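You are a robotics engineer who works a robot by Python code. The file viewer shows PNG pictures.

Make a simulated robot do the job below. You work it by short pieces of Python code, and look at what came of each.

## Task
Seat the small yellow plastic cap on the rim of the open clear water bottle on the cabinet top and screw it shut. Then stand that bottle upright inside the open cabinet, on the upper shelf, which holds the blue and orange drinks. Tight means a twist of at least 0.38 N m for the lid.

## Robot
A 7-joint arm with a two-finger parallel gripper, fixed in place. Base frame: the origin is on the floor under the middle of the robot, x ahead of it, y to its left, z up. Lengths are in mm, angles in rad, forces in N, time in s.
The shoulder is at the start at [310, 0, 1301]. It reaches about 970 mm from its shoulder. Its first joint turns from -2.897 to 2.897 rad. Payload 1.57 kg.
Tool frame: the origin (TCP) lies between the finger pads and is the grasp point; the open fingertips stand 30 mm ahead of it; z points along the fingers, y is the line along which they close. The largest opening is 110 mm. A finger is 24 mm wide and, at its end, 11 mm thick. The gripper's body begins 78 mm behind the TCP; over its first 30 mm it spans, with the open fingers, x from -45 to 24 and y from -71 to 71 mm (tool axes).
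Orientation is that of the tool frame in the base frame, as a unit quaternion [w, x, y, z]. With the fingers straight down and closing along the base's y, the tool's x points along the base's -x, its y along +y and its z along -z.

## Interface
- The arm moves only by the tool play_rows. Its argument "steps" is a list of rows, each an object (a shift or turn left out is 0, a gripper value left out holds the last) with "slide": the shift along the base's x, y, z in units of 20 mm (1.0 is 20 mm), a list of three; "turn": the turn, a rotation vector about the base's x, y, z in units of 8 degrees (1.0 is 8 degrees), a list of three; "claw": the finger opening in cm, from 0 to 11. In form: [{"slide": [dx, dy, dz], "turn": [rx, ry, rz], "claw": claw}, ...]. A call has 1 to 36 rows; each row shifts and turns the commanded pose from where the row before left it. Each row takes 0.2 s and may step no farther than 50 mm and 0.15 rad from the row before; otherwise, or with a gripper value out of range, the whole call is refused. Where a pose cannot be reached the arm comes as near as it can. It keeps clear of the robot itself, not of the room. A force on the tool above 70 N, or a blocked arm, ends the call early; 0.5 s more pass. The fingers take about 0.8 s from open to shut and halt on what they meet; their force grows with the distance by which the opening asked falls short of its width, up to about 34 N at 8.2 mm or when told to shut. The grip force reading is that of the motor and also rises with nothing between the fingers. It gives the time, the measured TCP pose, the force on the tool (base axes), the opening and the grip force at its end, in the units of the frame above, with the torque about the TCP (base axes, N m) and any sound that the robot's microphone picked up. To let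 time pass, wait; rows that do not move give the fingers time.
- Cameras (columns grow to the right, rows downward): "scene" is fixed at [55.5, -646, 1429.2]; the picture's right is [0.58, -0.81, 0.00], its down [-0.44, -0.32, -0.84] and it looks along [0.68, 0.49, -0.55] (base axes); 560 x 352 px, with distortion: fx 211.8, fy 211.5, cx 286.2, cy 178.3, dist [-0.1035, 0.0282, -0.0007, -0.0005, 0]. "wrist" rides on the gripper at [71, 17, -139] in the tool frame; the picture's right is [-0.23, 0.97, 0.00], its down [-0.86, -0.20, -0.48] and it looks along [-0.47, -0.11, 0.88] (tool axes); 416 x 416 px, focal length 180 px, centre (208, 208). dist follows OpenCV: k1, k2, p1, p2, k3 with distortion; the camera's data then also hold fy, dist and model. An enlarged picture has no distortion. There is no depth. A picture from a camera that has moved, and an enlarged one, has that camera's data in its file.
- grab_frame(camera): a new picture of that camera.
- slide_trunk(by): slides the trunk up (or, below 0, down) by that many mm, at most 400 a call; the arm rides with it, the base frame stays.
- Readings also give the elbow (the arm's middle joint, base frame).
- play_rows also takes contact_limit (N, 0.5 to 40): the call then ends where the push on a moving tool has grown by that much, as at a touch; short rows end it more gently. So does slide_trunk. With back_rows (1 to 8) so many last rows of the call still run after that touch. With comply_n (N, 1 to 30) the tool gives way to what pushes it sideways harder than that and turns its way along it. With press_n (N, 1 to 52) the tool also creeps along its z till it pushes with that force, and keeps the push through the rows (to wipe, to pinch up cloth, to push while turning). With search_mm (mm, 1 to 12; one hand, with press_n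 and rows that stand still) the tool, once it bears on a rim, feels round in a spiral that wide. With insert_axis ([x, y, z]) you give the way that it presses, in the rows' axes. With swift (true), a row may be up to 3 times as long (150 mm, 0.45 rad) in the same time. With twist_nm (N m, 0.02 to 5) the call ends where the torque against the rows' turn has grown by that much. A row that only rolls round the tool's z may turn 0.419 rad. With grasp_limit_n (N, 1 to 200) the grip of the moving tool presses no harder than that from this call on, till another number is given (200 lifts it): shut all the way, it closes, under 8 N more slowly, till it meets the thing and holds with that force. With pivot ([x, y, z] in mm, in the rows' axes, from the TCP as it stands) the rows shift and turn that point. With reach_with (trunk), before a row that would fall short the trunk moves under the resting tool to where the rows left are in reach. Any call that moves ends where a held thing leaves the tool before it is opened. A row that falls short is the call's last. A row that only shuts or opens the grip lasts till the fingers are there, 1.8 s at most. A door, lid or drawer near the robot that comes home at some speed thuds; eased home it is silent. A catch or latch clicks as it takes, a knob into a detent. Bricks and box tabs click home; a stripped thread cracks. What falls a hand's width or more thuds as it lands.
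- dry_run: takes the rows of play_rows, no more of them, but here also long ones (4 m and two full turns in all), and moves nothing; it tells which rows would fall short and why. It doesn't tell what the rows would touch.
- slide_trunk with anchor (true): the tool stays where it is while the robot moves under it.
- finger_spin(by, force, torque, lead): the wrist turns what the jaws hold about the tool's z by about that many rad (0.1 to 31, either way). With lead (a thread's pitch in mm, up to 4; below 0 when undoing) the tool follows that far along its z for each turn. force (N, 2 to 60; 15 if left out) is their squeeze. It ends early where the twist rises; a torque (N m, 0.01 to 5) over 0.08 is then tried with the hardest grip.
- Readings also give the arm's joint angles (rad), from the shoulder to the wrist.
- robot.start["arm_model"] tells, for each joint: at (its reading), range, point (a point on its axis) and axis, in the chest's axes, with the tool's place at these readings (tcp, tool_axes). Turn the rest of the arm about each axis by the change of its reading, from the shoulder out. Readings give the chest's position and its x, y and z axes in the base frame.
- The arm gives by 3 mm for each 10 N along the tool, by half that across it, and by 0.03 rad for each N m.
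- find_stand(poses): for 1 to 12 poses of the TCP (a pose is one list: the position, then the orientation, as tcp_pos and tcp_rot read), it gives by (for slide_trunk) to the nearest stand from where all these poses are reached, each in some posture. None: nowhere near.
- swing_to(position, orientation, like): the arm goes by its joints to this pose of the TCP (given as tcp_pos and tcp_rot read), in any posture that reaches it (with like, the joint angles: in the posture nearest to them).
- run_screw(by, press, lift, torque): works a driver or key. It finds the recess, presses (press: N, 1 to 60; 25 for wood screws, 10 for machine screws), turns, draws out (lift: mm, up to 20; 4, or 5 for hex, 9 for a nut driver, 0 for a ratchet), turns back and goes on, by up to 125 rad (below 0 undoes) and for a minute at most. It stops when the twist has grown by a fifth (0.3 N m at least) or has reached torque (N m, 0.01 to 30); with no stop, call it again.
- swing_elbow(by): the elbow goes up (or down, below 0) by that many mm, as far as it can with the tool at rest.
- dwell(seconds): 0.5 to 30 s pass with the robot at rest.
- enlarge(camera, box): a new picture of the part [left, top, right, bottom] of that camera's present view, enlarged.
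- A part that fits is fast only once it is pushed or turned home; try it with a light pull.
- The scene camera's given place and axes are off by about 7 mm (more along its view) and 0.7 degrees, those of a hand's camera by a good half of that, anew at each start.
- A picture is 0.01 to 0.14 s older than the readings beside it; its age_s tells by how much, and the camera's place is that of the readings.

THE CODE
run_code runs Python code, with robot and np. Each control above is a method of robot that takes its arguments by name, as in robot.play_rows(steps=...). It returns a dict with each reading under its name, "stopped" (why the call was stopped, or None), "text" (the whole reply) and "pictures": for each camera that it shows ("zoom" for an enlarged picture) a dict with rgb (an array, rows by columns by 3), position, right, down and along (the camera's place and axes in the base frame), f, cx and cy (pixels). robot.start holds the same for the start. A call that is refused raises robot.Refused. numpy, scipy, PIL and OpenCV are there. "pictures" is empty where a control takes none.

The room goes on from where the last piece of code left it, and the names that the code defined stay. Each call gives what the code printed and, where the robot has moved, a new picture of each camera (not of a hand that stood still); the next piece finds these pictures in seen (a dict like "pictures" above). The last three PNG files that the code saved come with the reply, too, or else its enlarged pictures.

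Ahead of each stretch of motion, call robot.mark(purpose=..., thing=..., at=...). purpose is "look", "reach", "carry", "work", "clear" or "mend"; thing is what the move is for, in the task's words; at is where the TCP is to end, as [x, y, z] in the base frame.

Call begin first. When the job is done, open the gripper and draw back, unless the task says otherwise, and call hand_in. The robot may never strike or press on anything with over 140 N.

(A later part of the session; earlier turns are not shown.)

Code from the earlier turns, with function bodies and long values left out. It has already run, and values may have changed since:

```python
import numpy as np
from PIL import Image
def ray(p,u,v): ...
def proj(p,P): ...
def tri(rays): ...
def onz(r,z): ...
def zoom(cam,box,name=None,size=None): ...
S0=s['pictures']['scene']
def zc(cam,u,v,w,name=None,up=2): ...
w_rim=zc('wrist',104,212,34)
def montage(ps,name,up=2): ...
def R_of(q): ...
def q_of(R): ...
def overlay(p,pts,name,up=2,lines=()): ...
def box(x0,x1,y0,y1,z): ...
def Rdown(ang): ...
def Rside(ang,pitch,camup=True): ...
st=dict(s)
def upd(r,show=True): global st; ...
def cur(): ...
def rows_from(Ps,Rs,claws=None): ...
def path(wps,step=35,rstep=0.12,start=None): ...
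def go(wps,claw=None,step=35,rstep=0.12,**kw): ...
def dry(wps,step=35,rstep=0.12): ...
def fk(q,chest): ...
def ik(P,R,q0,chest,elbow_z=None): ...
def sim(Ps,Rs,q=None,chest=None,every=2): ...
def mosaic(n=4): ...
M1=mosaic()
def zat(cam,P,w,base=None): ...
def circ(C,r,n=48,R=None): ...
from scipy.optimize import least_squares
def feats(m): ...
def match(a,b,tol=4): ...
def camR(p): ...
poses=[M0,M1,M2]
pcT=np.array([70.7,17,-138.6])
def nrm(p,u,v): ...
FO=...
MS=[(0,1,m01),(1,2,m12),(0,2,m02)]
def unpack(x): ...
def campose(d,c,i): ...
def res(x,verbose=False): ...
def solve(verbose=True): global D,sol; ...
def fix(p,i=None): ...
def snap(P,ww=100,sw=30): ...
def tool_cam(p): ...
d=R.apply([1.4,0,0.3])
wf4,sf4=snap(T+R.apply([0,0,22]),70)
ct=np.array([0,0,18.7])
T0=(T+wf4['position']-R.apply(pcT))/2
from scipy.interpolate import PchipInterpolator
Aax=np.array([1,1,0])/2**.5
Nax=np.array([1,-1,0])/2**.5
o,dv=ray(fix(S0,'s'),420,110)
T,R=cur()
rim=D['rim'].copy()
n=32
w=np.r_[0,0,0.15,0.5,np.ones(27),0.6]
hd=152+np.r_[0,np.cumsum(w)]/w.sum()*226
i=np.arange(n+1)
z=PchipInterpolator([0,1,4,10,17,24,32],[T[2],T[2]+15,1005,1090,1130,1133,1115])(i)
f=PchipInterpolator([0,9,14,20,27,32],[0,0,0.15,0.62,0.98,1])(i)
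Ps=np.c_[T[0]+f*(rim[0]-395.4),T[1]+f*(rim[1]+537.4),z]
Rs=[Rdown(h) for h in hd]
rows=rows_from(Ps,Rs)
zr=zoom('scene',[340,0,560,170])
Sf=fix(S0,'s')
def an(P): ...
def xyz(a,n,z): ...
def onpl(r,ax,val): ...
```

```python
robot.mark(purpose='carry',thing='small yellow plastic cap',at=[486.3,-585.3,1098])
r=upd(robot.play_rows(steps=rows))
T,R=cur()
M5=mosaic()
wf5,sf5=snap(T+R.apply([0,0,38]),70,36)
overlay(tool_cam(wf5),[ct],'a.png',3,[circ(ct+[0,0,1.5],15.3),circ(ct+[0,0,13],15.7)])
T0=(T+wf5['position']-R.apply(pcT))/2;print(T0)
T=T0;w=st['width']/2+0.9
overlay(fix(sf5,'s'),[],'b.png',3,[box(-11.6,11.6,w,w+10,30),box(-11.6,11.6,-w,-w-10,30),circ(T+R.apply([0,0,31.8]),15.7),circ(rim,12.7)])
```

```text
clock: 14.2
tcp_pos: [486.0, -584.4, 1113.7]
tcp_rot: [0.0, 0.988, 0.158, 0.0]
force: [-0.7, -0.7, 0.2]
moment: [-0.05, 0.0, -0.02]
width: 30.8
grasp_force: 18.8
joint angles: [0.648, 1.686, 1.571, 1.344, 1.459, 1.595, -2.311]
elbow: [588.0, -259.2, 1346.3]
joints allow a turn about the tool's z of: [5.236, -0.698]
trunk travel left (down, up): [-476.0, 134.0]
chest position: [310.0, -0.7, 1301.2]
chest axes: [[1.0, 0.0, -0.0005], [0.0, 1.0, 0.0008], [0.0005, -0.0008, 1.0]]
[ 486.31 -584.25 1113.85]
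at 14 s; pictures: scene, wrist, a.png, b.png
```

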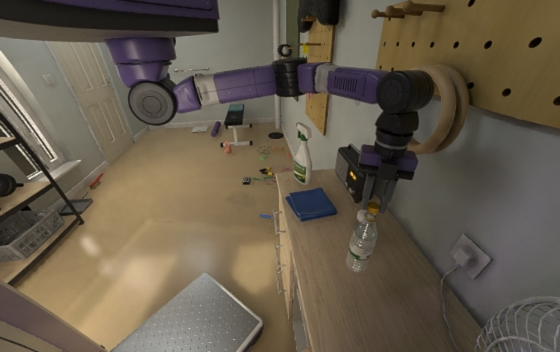

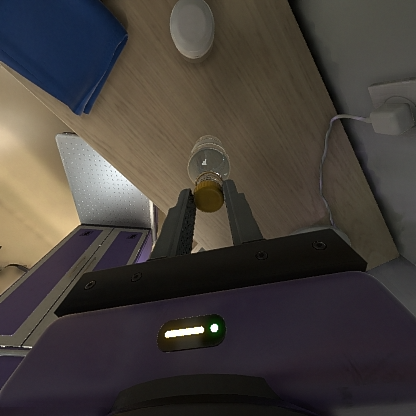

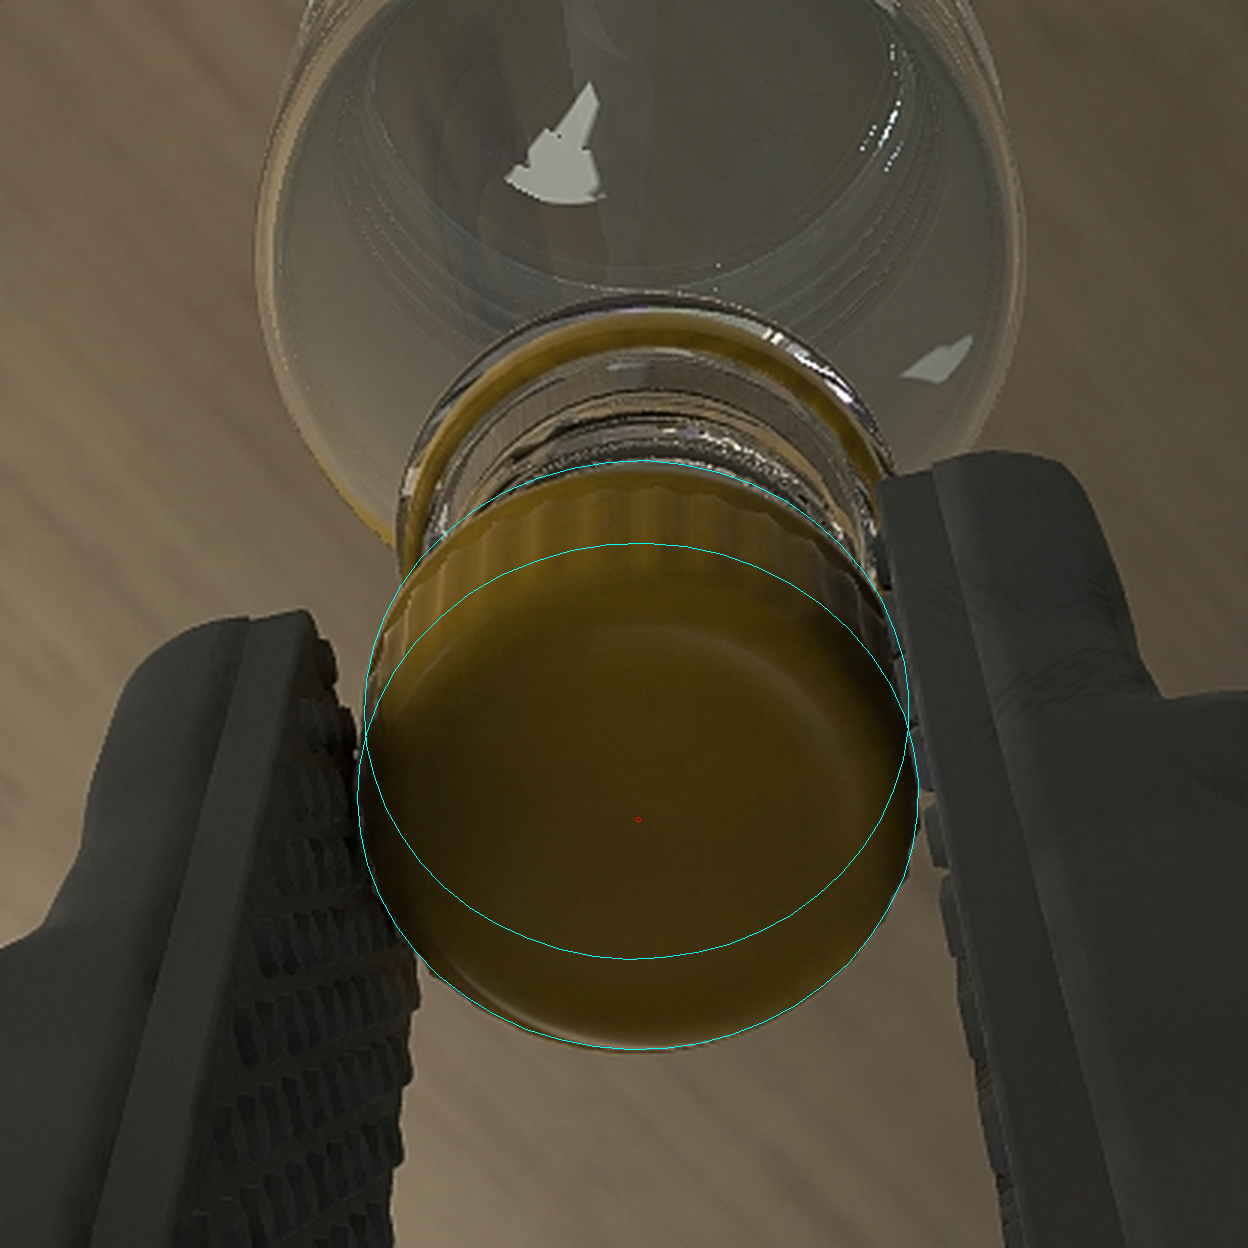

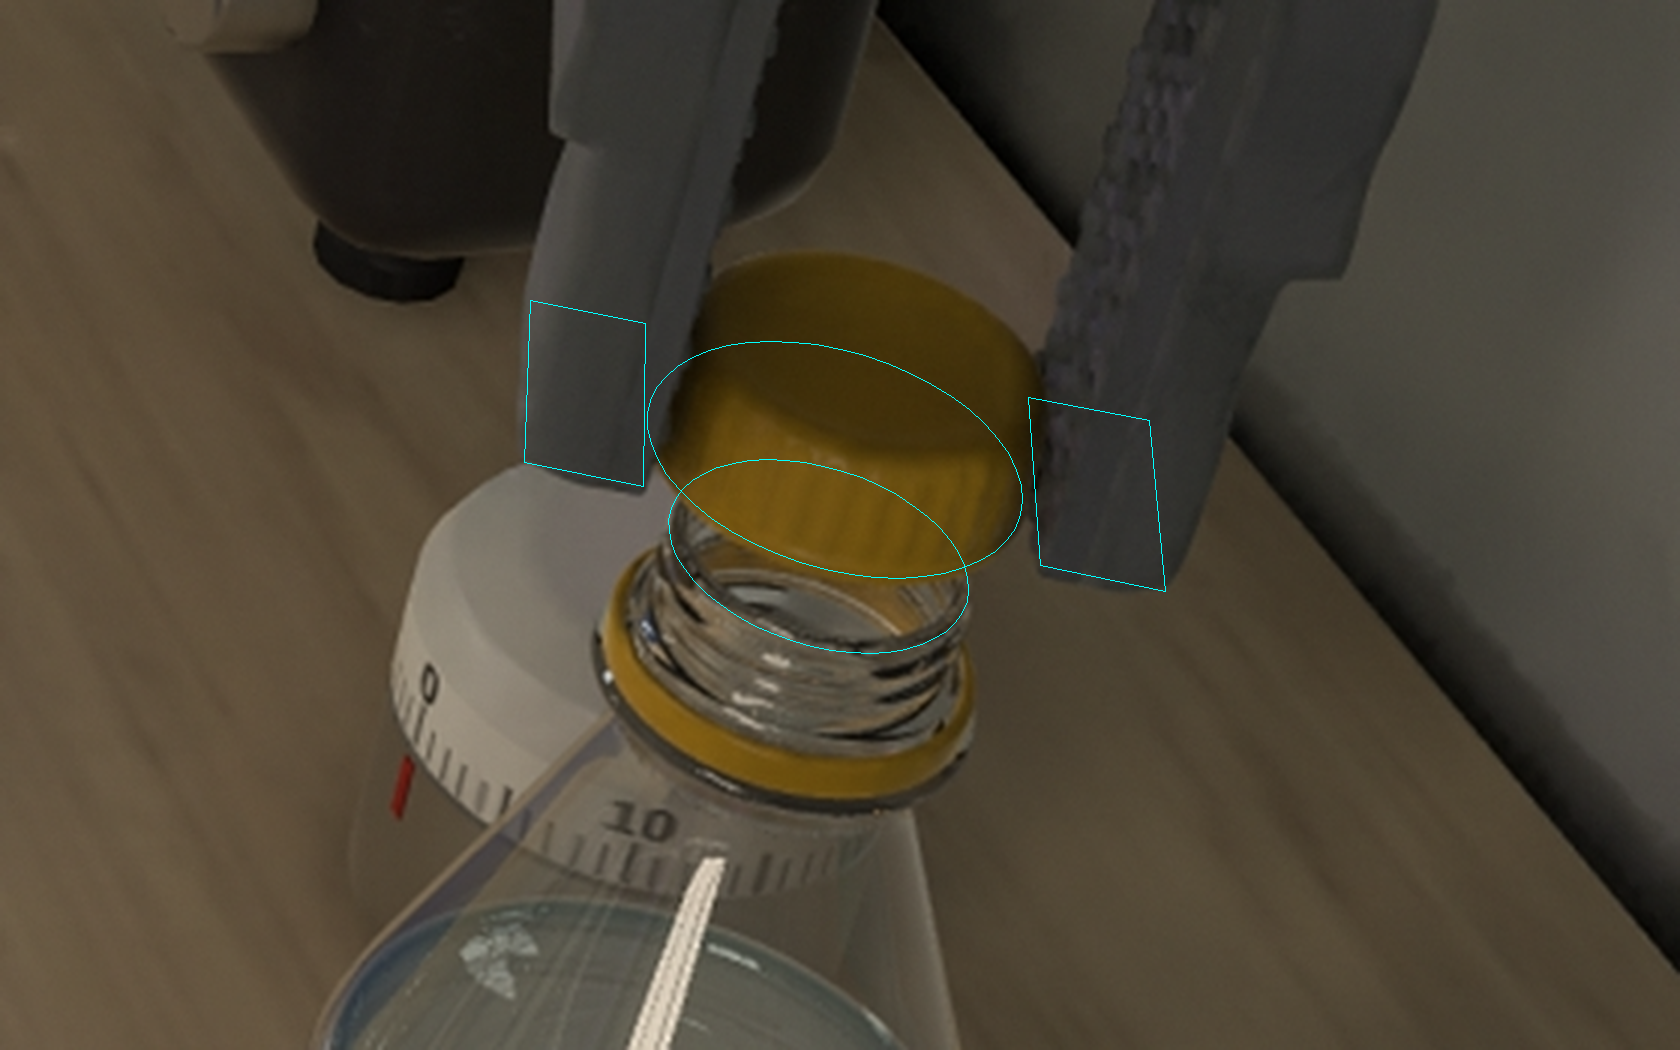

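```python
poses.append(M5)
FO+= [('s',3,-1,-1,nrm(sf5,643/3,492/3),.0005),('s',3,-1,1,nrm(sf5,1040/3,574/3),.0005),('w',3,1,-1,nrm(wf5,308/3,610/3),.001),('w',3,1,1,nrm(wf5,877/3,481/3),.001)]
for k in (0,1):
    m=match(poses[k],M5,8);print(len(m))
    if len(m)>4:
        MS.append((k,3,m))
MSn=[(i,j,np.array([np.r_[nrm(poses[i],*x[1]),1] for x in m]),np.array([np.r_[nrm(poses[j],*x[2]),1] for x in m])) for i,j,m in MS]
solve(False);print(D['P'][3][0])
def fitcirc(obs,x0):
    def f(x):
        return np.array([np.linalg.norm(onz(ray(p,u,v),x[2])[:2]-x[:2])-x[3] for p,pts in obs for u,v in pts])
    so=least_squares(f,x0);return so.x,so.fun
pw=np.array([(397,530),(406,468),(438,403),(500,340),(570,304),(650,291),(730,302),(800,337),(860,400),(893,468)])/3
ps=np.array([(594,640),(604,690),(650,750),(720,792),(800,813),(860,815),(920,798),(960,768),(976,730)])/3
x,e=fitcirc([(fix(wf5,3),pw),(fix(sf5,'s'),ps)],[486,-585,1055,16.5]);print(x,e)
T5,R5=D['P'][3]
print('cap axis',T5+R5.apply([-0.3,0,31.8]))
L=[circ(x[:3],x[3]),circ([x[0],x[1],D['rim'][2]],12.7)]
overlay(fix(wf5,3),[],'a.png',3,L);overlay(fix(sf5,'s'),[],'b.png',3,L+[circ(T5+R5.apply([-0.3,0,31.8]),15.7)]);overlay(fix(w_rim,0),[],'c.png',2,L)
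```

```text
32
34
[  1.1    1.79   3.61   3.86  -0.85   0.75   2.2  -10.41  -5.89  -5.51
   2.27  -5.87   0.08   0.42  -0.05]
[1.46 1.05 1.44 0.34 0.22 0.65 2.96 3.6  1.59 1.63 1.86 1.43 0.11 0.09
 0.49]
[[ 0.11 -0.06 -0.09  0.13 -0.67 -1.  ]
 [ 0.31  0.11  0.44 -0.04  1.04  0.72]
 [-0.03  0.05 -0.16  0.03 -0.34  0.64]
 [-0.35 -0.12 -0.16 -0.22 -0.06 -0.25]]
cap [ 396.07 -537.11  872.06] [0.51 0.5  1.27]
rim [ 486.5  -585.15 1071.13] [0.6  0.48 0.83]
[ 485.96 -584.33 1113.69]
[ 486.82 -585.32 1054.9    16.37] [ 0.04  0.03 -0.07 -0.07  0.    0.03  0.09  0.04 -0.1  -0.02 -0.1  -0.16
  0.21  0.26 -0.   -0.1  -0.34 -0.08  0.35]
cap axis [ 485.68 -584.44 1081.89]
at 14 s; pictures: a.png, b.png, c.png
```

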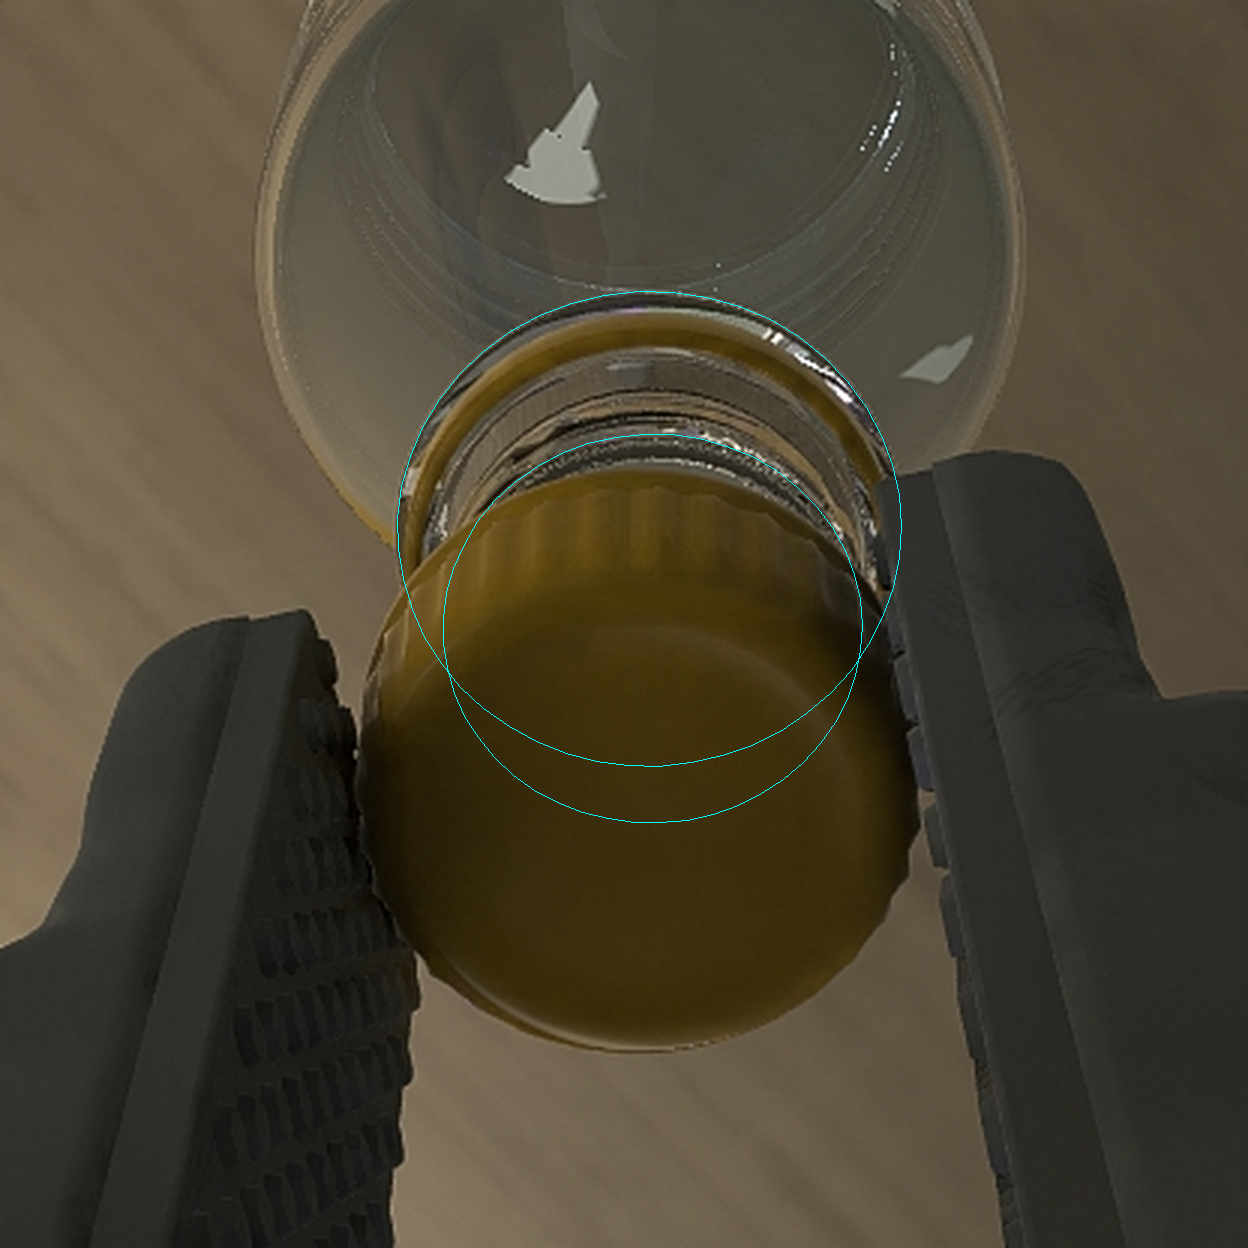

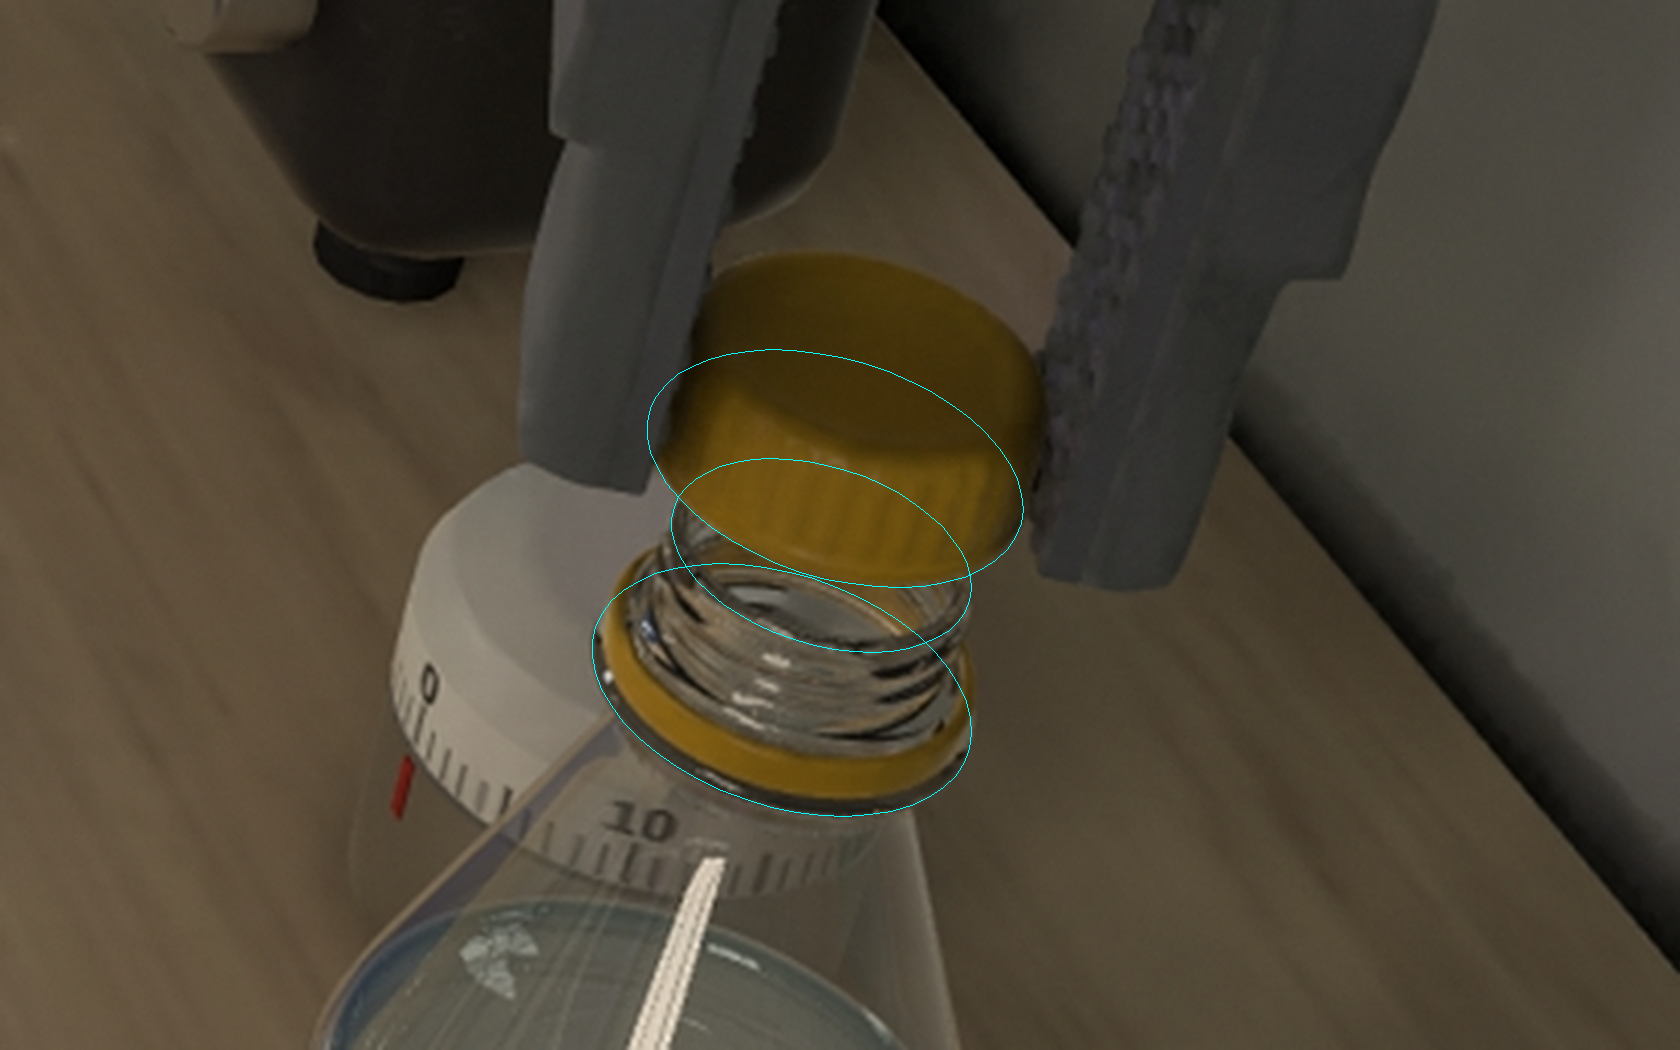

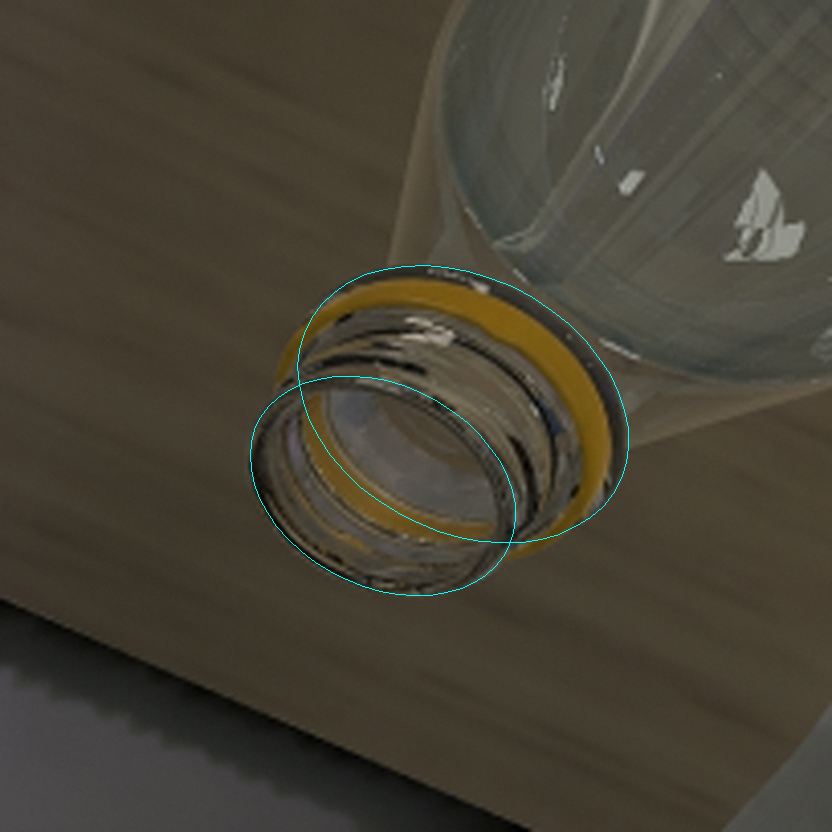

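```python
B=np.array([486.7,-585.3])
rows=[{'slide':[0.5/20,-0.42/20,-3/20]},{'slide':[0.5/20,-0.42/20,-3/20]},{'slide':[0,0,-3/20]}]+[{'slide':[0,0,-1.3/20]}]*10
r=upd(robot.play_rows(steps=rows,contact_limit=3,grasp_limit_n=200))
def look_neck(name='a.png'):
    T,R=cur()
    a=zat('wrist',T+R.apply([0,0,45]),80);b=zat('scene',[B[0],B[1],1065],30,Sf);c=zat('scene',[B[0],B[1],975],84,Sf)
    T0=(T+a['position']-R.apply(pcT))/2;print('T',T0,'z axis',R.apply([0,0,1000]),'heading',np.degrees(np.arctan2(*R.apply([1,0,0])[1::-1])))
    i1=overlay(tool_cam(a),[],None,2,[circ(ct+[-0.3,0,1.5],15.3)]);i2=overlay(fix(b,'s'),[],None,2,[circ([486.8,-585.3,1054.9],16.4)]);i3=overlay(c,[],None,2)
    m=Image.new('RGB',(1952,1400));m.paste(i1,(0,0));m.paste(i2,(832,0));m.paste(i3,(832,700));m.save(name)
    return a,b,c
N0=look_neck()
```

```text
clock: 16.9
tcp_pos: [487.0, -585.2, 1098.2]
tcp_rot: [0.0, 0.988, 0.158, 0.0]
force: [0.5, 0.4, -0.8]
moment: [0.0, -0.01, 0.01]
width: 30.6
grasp_force: 33.1
joint angles: [0.649, 1.665, 1.588, 1.344, 1.475, 1.574, -2.307]
elbow: [590.1, -262.3, 1337.6]
joints allow a turn about the tool's z of: [5.236, -0.698]
trunk travel left (down, up): [-477.0, 133.0]
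chest position: [310.0, -0.8, 1301.1]
chest axes: [[1.0, 0.0, -0.0006], [0.0, 1.0, 0.0009], [0.0006, -0.0009, 1.0]]
stopped in row 11: the force on the tool changed by as much as was asked; the commanded pose now lies on the row's line, as far along as the tool got
T [ 487.46 -584.65 1097.4 ] z axis [    0.     0. -1000.] heading 18.17150666346779
at 17 s; pictures: scene, wrist, a.png
```

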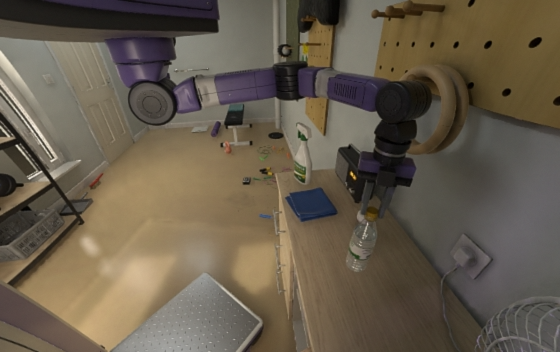

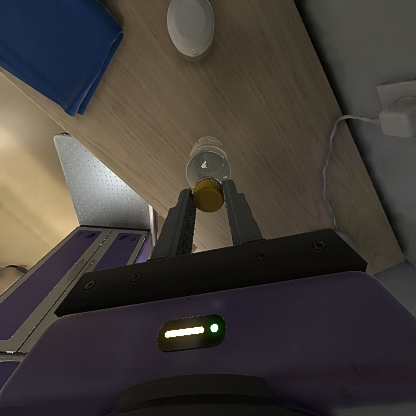

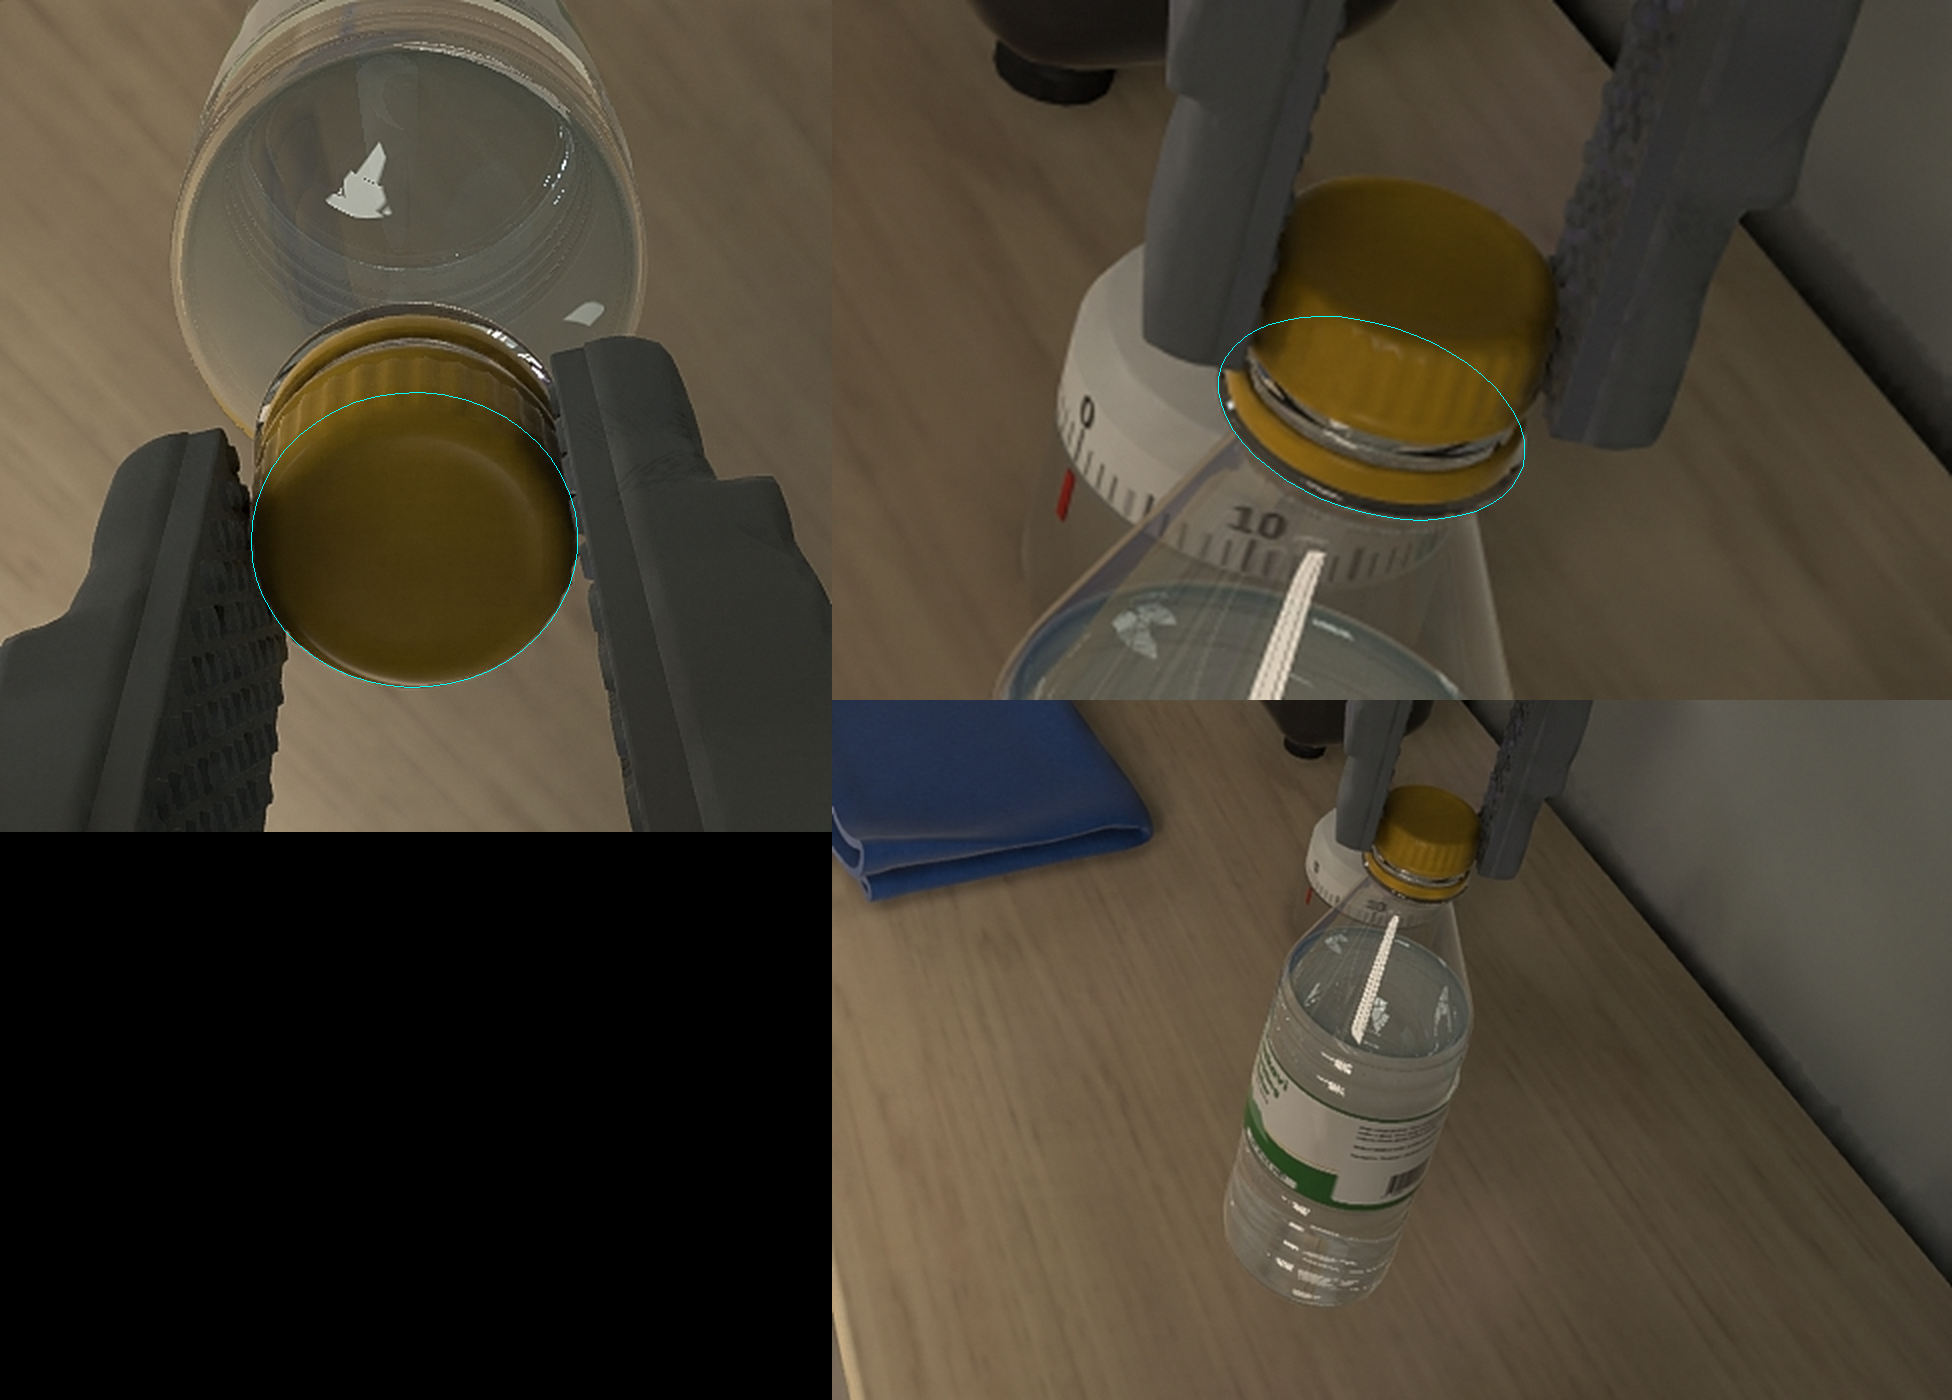

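```python
robot.mark(purpose='work',thing='small yellow plastic cap',at=[486.7,-585.3,1094])
def spin_rows(deg,per,claw=None):
    n=int(np.ceil(abs(deg)/per));row={'turn':[0,0,-deg/n/8]}
    if claw is not None: row['claw']=claw
    return [dict(row) for _ in range(n)]
r=upd(robot.play_rows(steps=spin_rows(150,12),press_n=8,twist_nm=0.25))
N1=look_neck()
```

```text
clock: 19.9
tcp_pos: [485.9, -585.7, 1096.7]
tcp_rot: [0.003, -0.409, 0.912, -0.002]
force: [0.5, 0.1, 7.1]
moment: [0.01, -0.01, 0.06]
width: 30.6
grasp_force: 33.0
joint angles: [0.653, 1.642, 1.562, 1.344, 1.513, 1.599, 0.3]
elbow: [586.5, -260.2, 1327.5]
joints allow a turn about the tool's z of: [2.618, -3.316]
trunk travel left (down, up): [-477.0, 133.0]
chest position: [309.9, -0.4, 1301.2]
chest axes: [[1.0, 0.0, -0.0005], [0.0, 1.0, 0.0006], [0.0005, -0.0006, 1.0]]
T [ 486.05 -585.69 1095.79] z axis [   7.11   -1.2  -999.97] heading -131.6902068114194
at 20 s; pictures: scene, wrist, a.png
```

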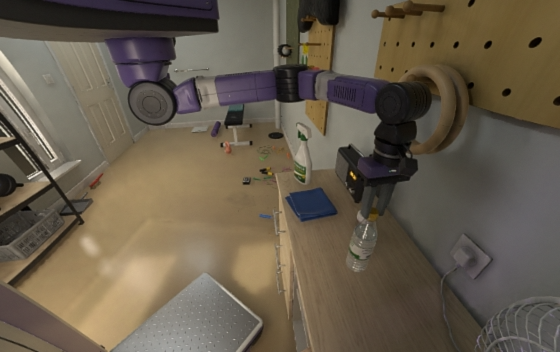

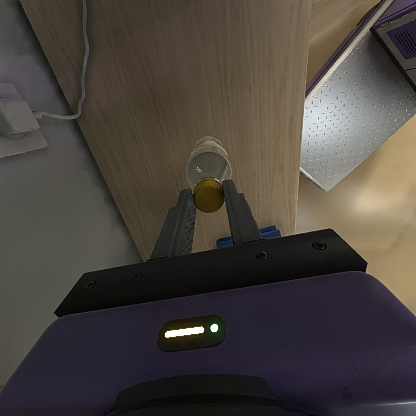

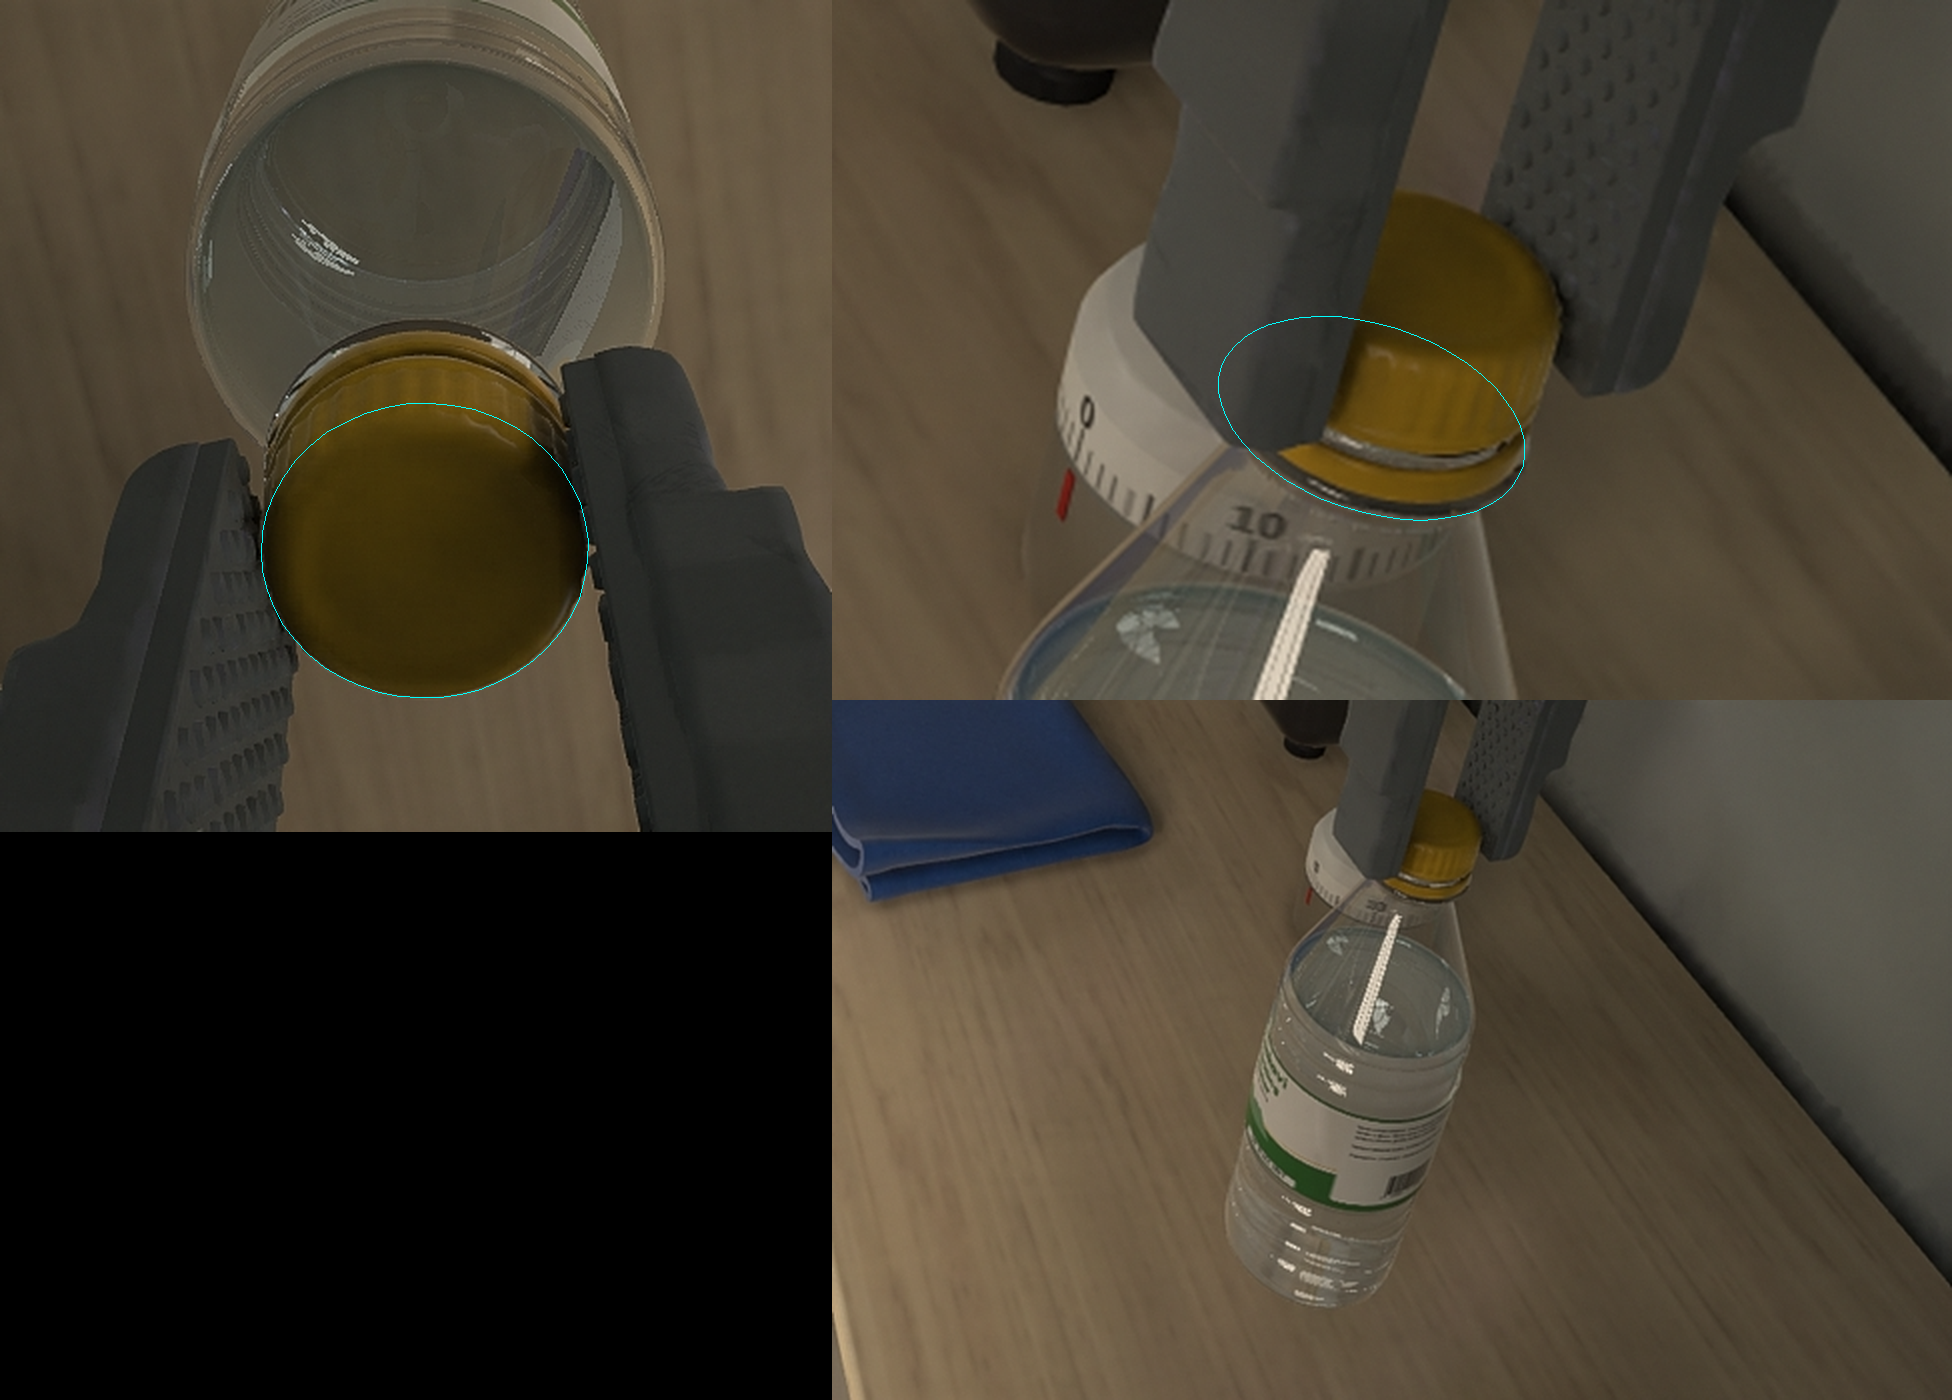

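```python
r=upd(robot.play_rows(steps=spin_rows(144,12),press_n=8,twist_nm=0.25))
N2=look_neck()
```

```text
clock: 22.7
tcp_pos: [485.5, -586.0, 1094.4]
tcp_rot: [-0.001, 0.743, 0.669, -0.006]
force: [-2.5, -2.0, 11.2]
moment: [0.09, 0.36, 0.08]
width: 30.6
grasp_force: 32.3
joint angles: [0.646, 1.623, 1.539, 1.346, 1.52, 1.602, 2.826]
elbow: [591.3, -263.7, 1321.3]
joints allow a turn about the tool's z of: [0.175, -5.76]
trunk travel left (down, up): [-477.0, 133.0]
chest position: [309.7, -0.3, 1301.4]
chest axes: [[1.0, 0.0, -0.0003], [0.0, 1.0, 0.0005], [0.0003, -0.0005, 1.0]]
T [ 485.79 -585.12 1094.65] z axis [ -10.26   -6.54 -999.93] heading 84.00204957097205
at 23 s; pictures: scene, wrist, a.png
```

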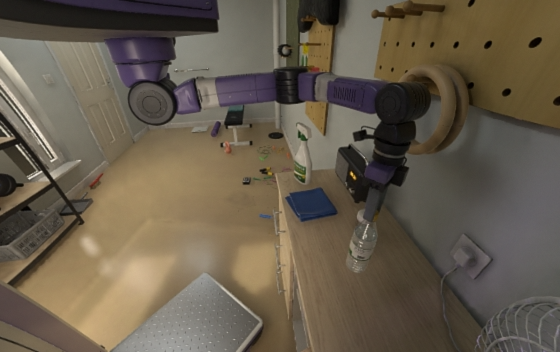

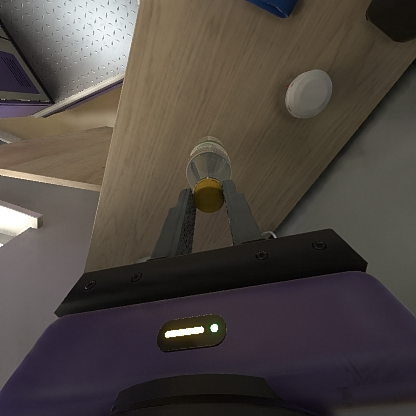

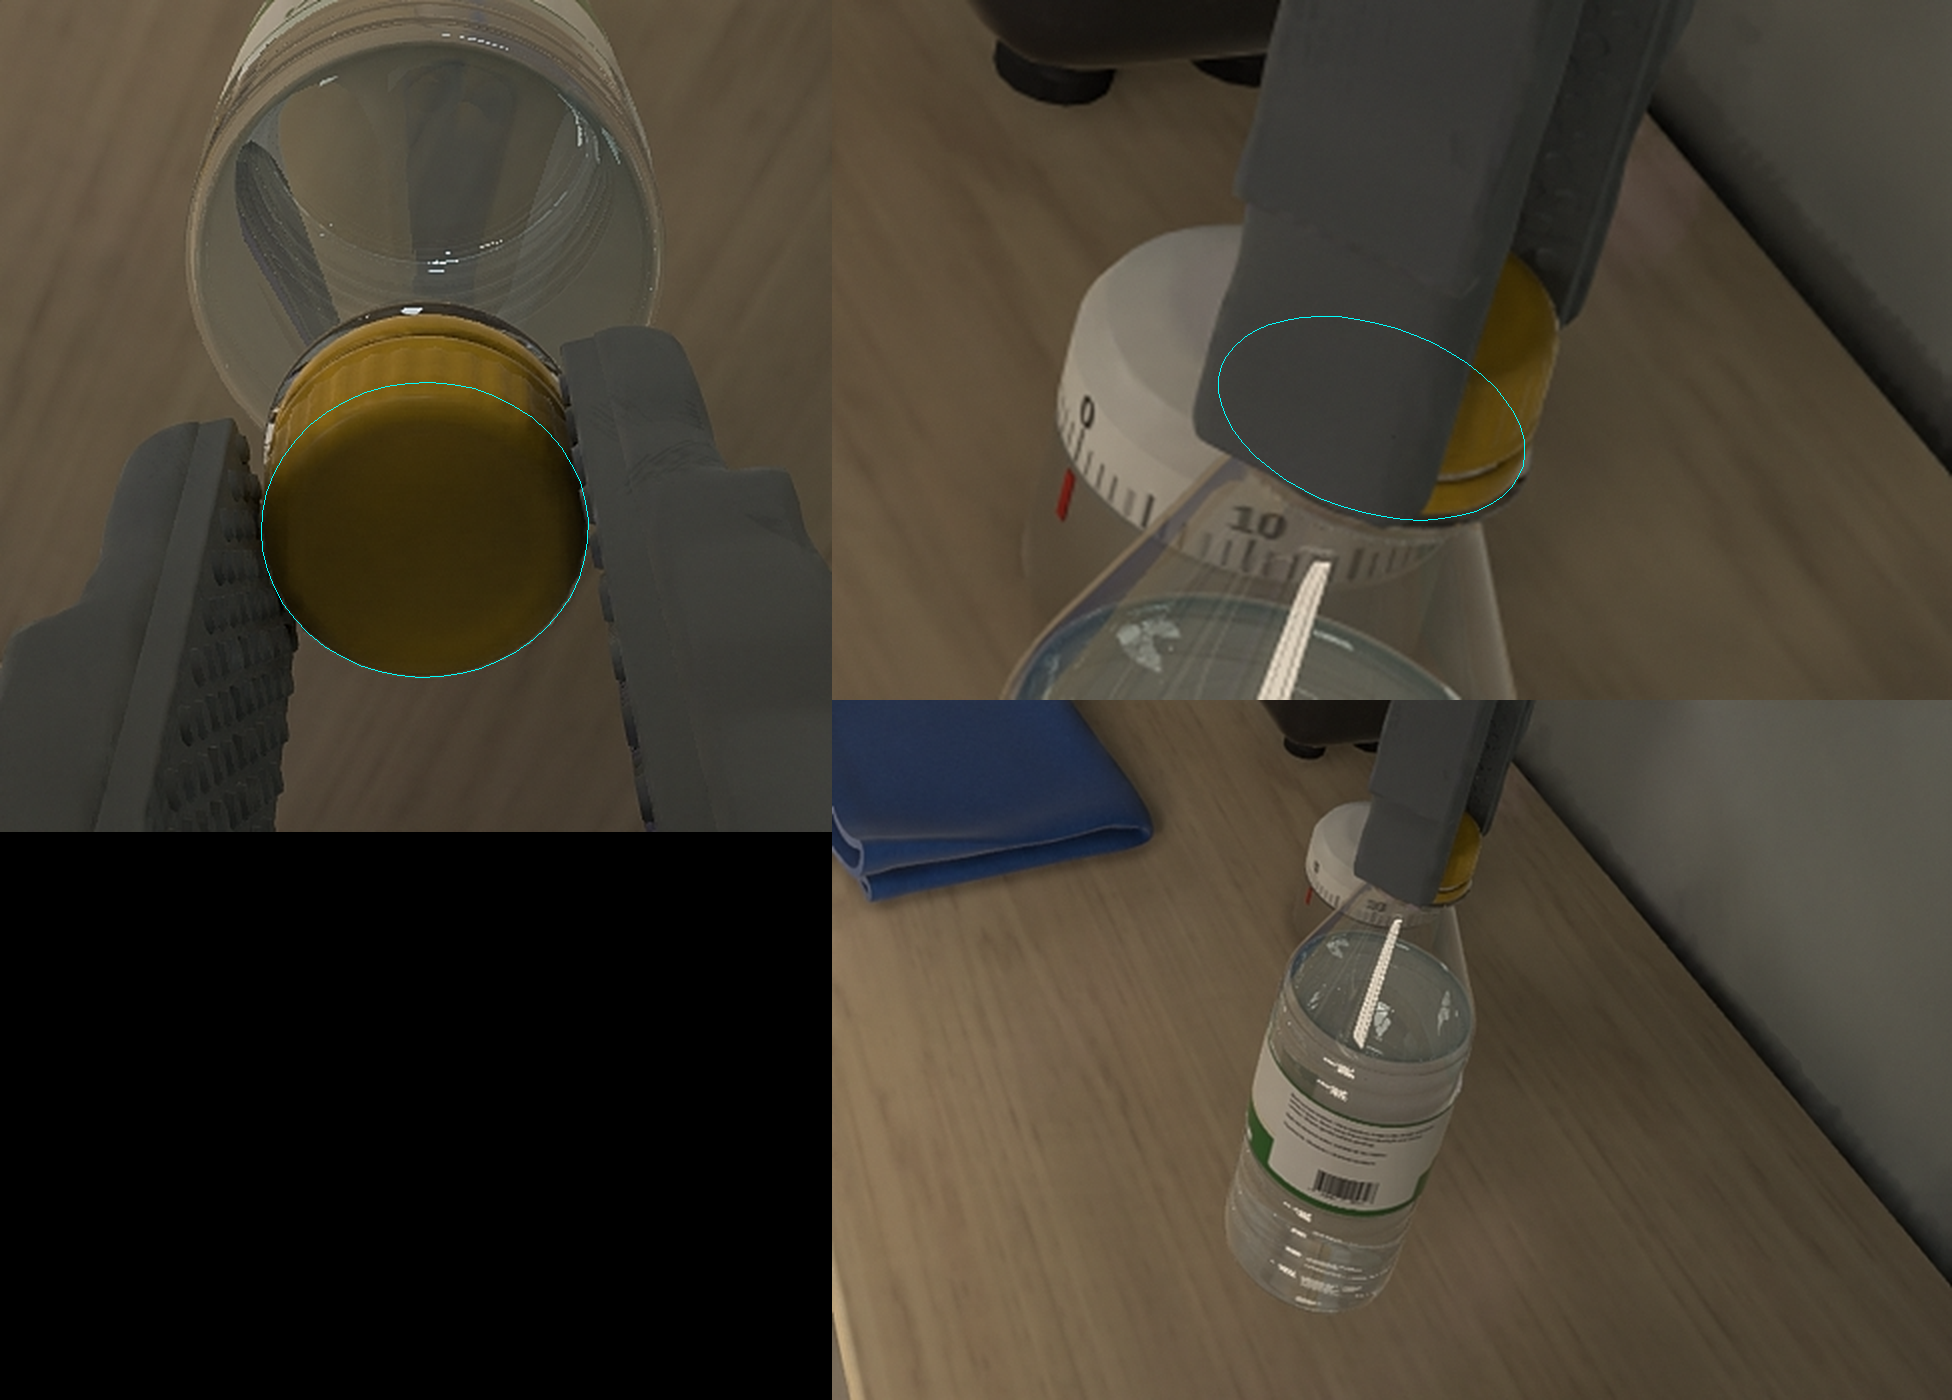

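```python
robot.mark(purpose='work',thing='small yellow plastic cap',at=[486,-585.5,1094.5])
rows=[{'slide':[0,0,2.5/20]},{'claw':4.3}]+spin_rows(-284,23.7)
print(robot.dry_run(steps=rows)['text'])
r=upd(robot.play_rows(steps=rows))
N3=look_neck()
```

```text
every row is in reach
clock: 26.4
tcp_pos: [488.8, -585.7, 1093.8]
tcp_rot: [-0.001, 0.997, 0.071, -0.003]
force: [-0.4, -0.3, -0.2]
moment: [0.01, 0.02, 0.01]
width: 43.1
grasp_force: 0.1
joint angles: [0.653, 1.716, 1.674, 1.34, 1.4, 1.503, -2.122]
elbow: [588.7, -260.4, 1353.0]
joints allow a turn about the tool's z of: [5.061, -0.873]
trunk travel left (down, up): [-477.0, 133.0]
chest position: [309.6, 0.1, 1300.7]
chest axes: [[1.0, 0.0, -0.0005], [0.0, 1.0, 0.0009], [0.0005, -0.0009, 1.0]]
T [ 488.88 -585.44 1093.18] z axis [  -6.13    1.57 -999.98] heading 8.147134633848696
at 26 s; pictures: scene, wrist, a.png
```

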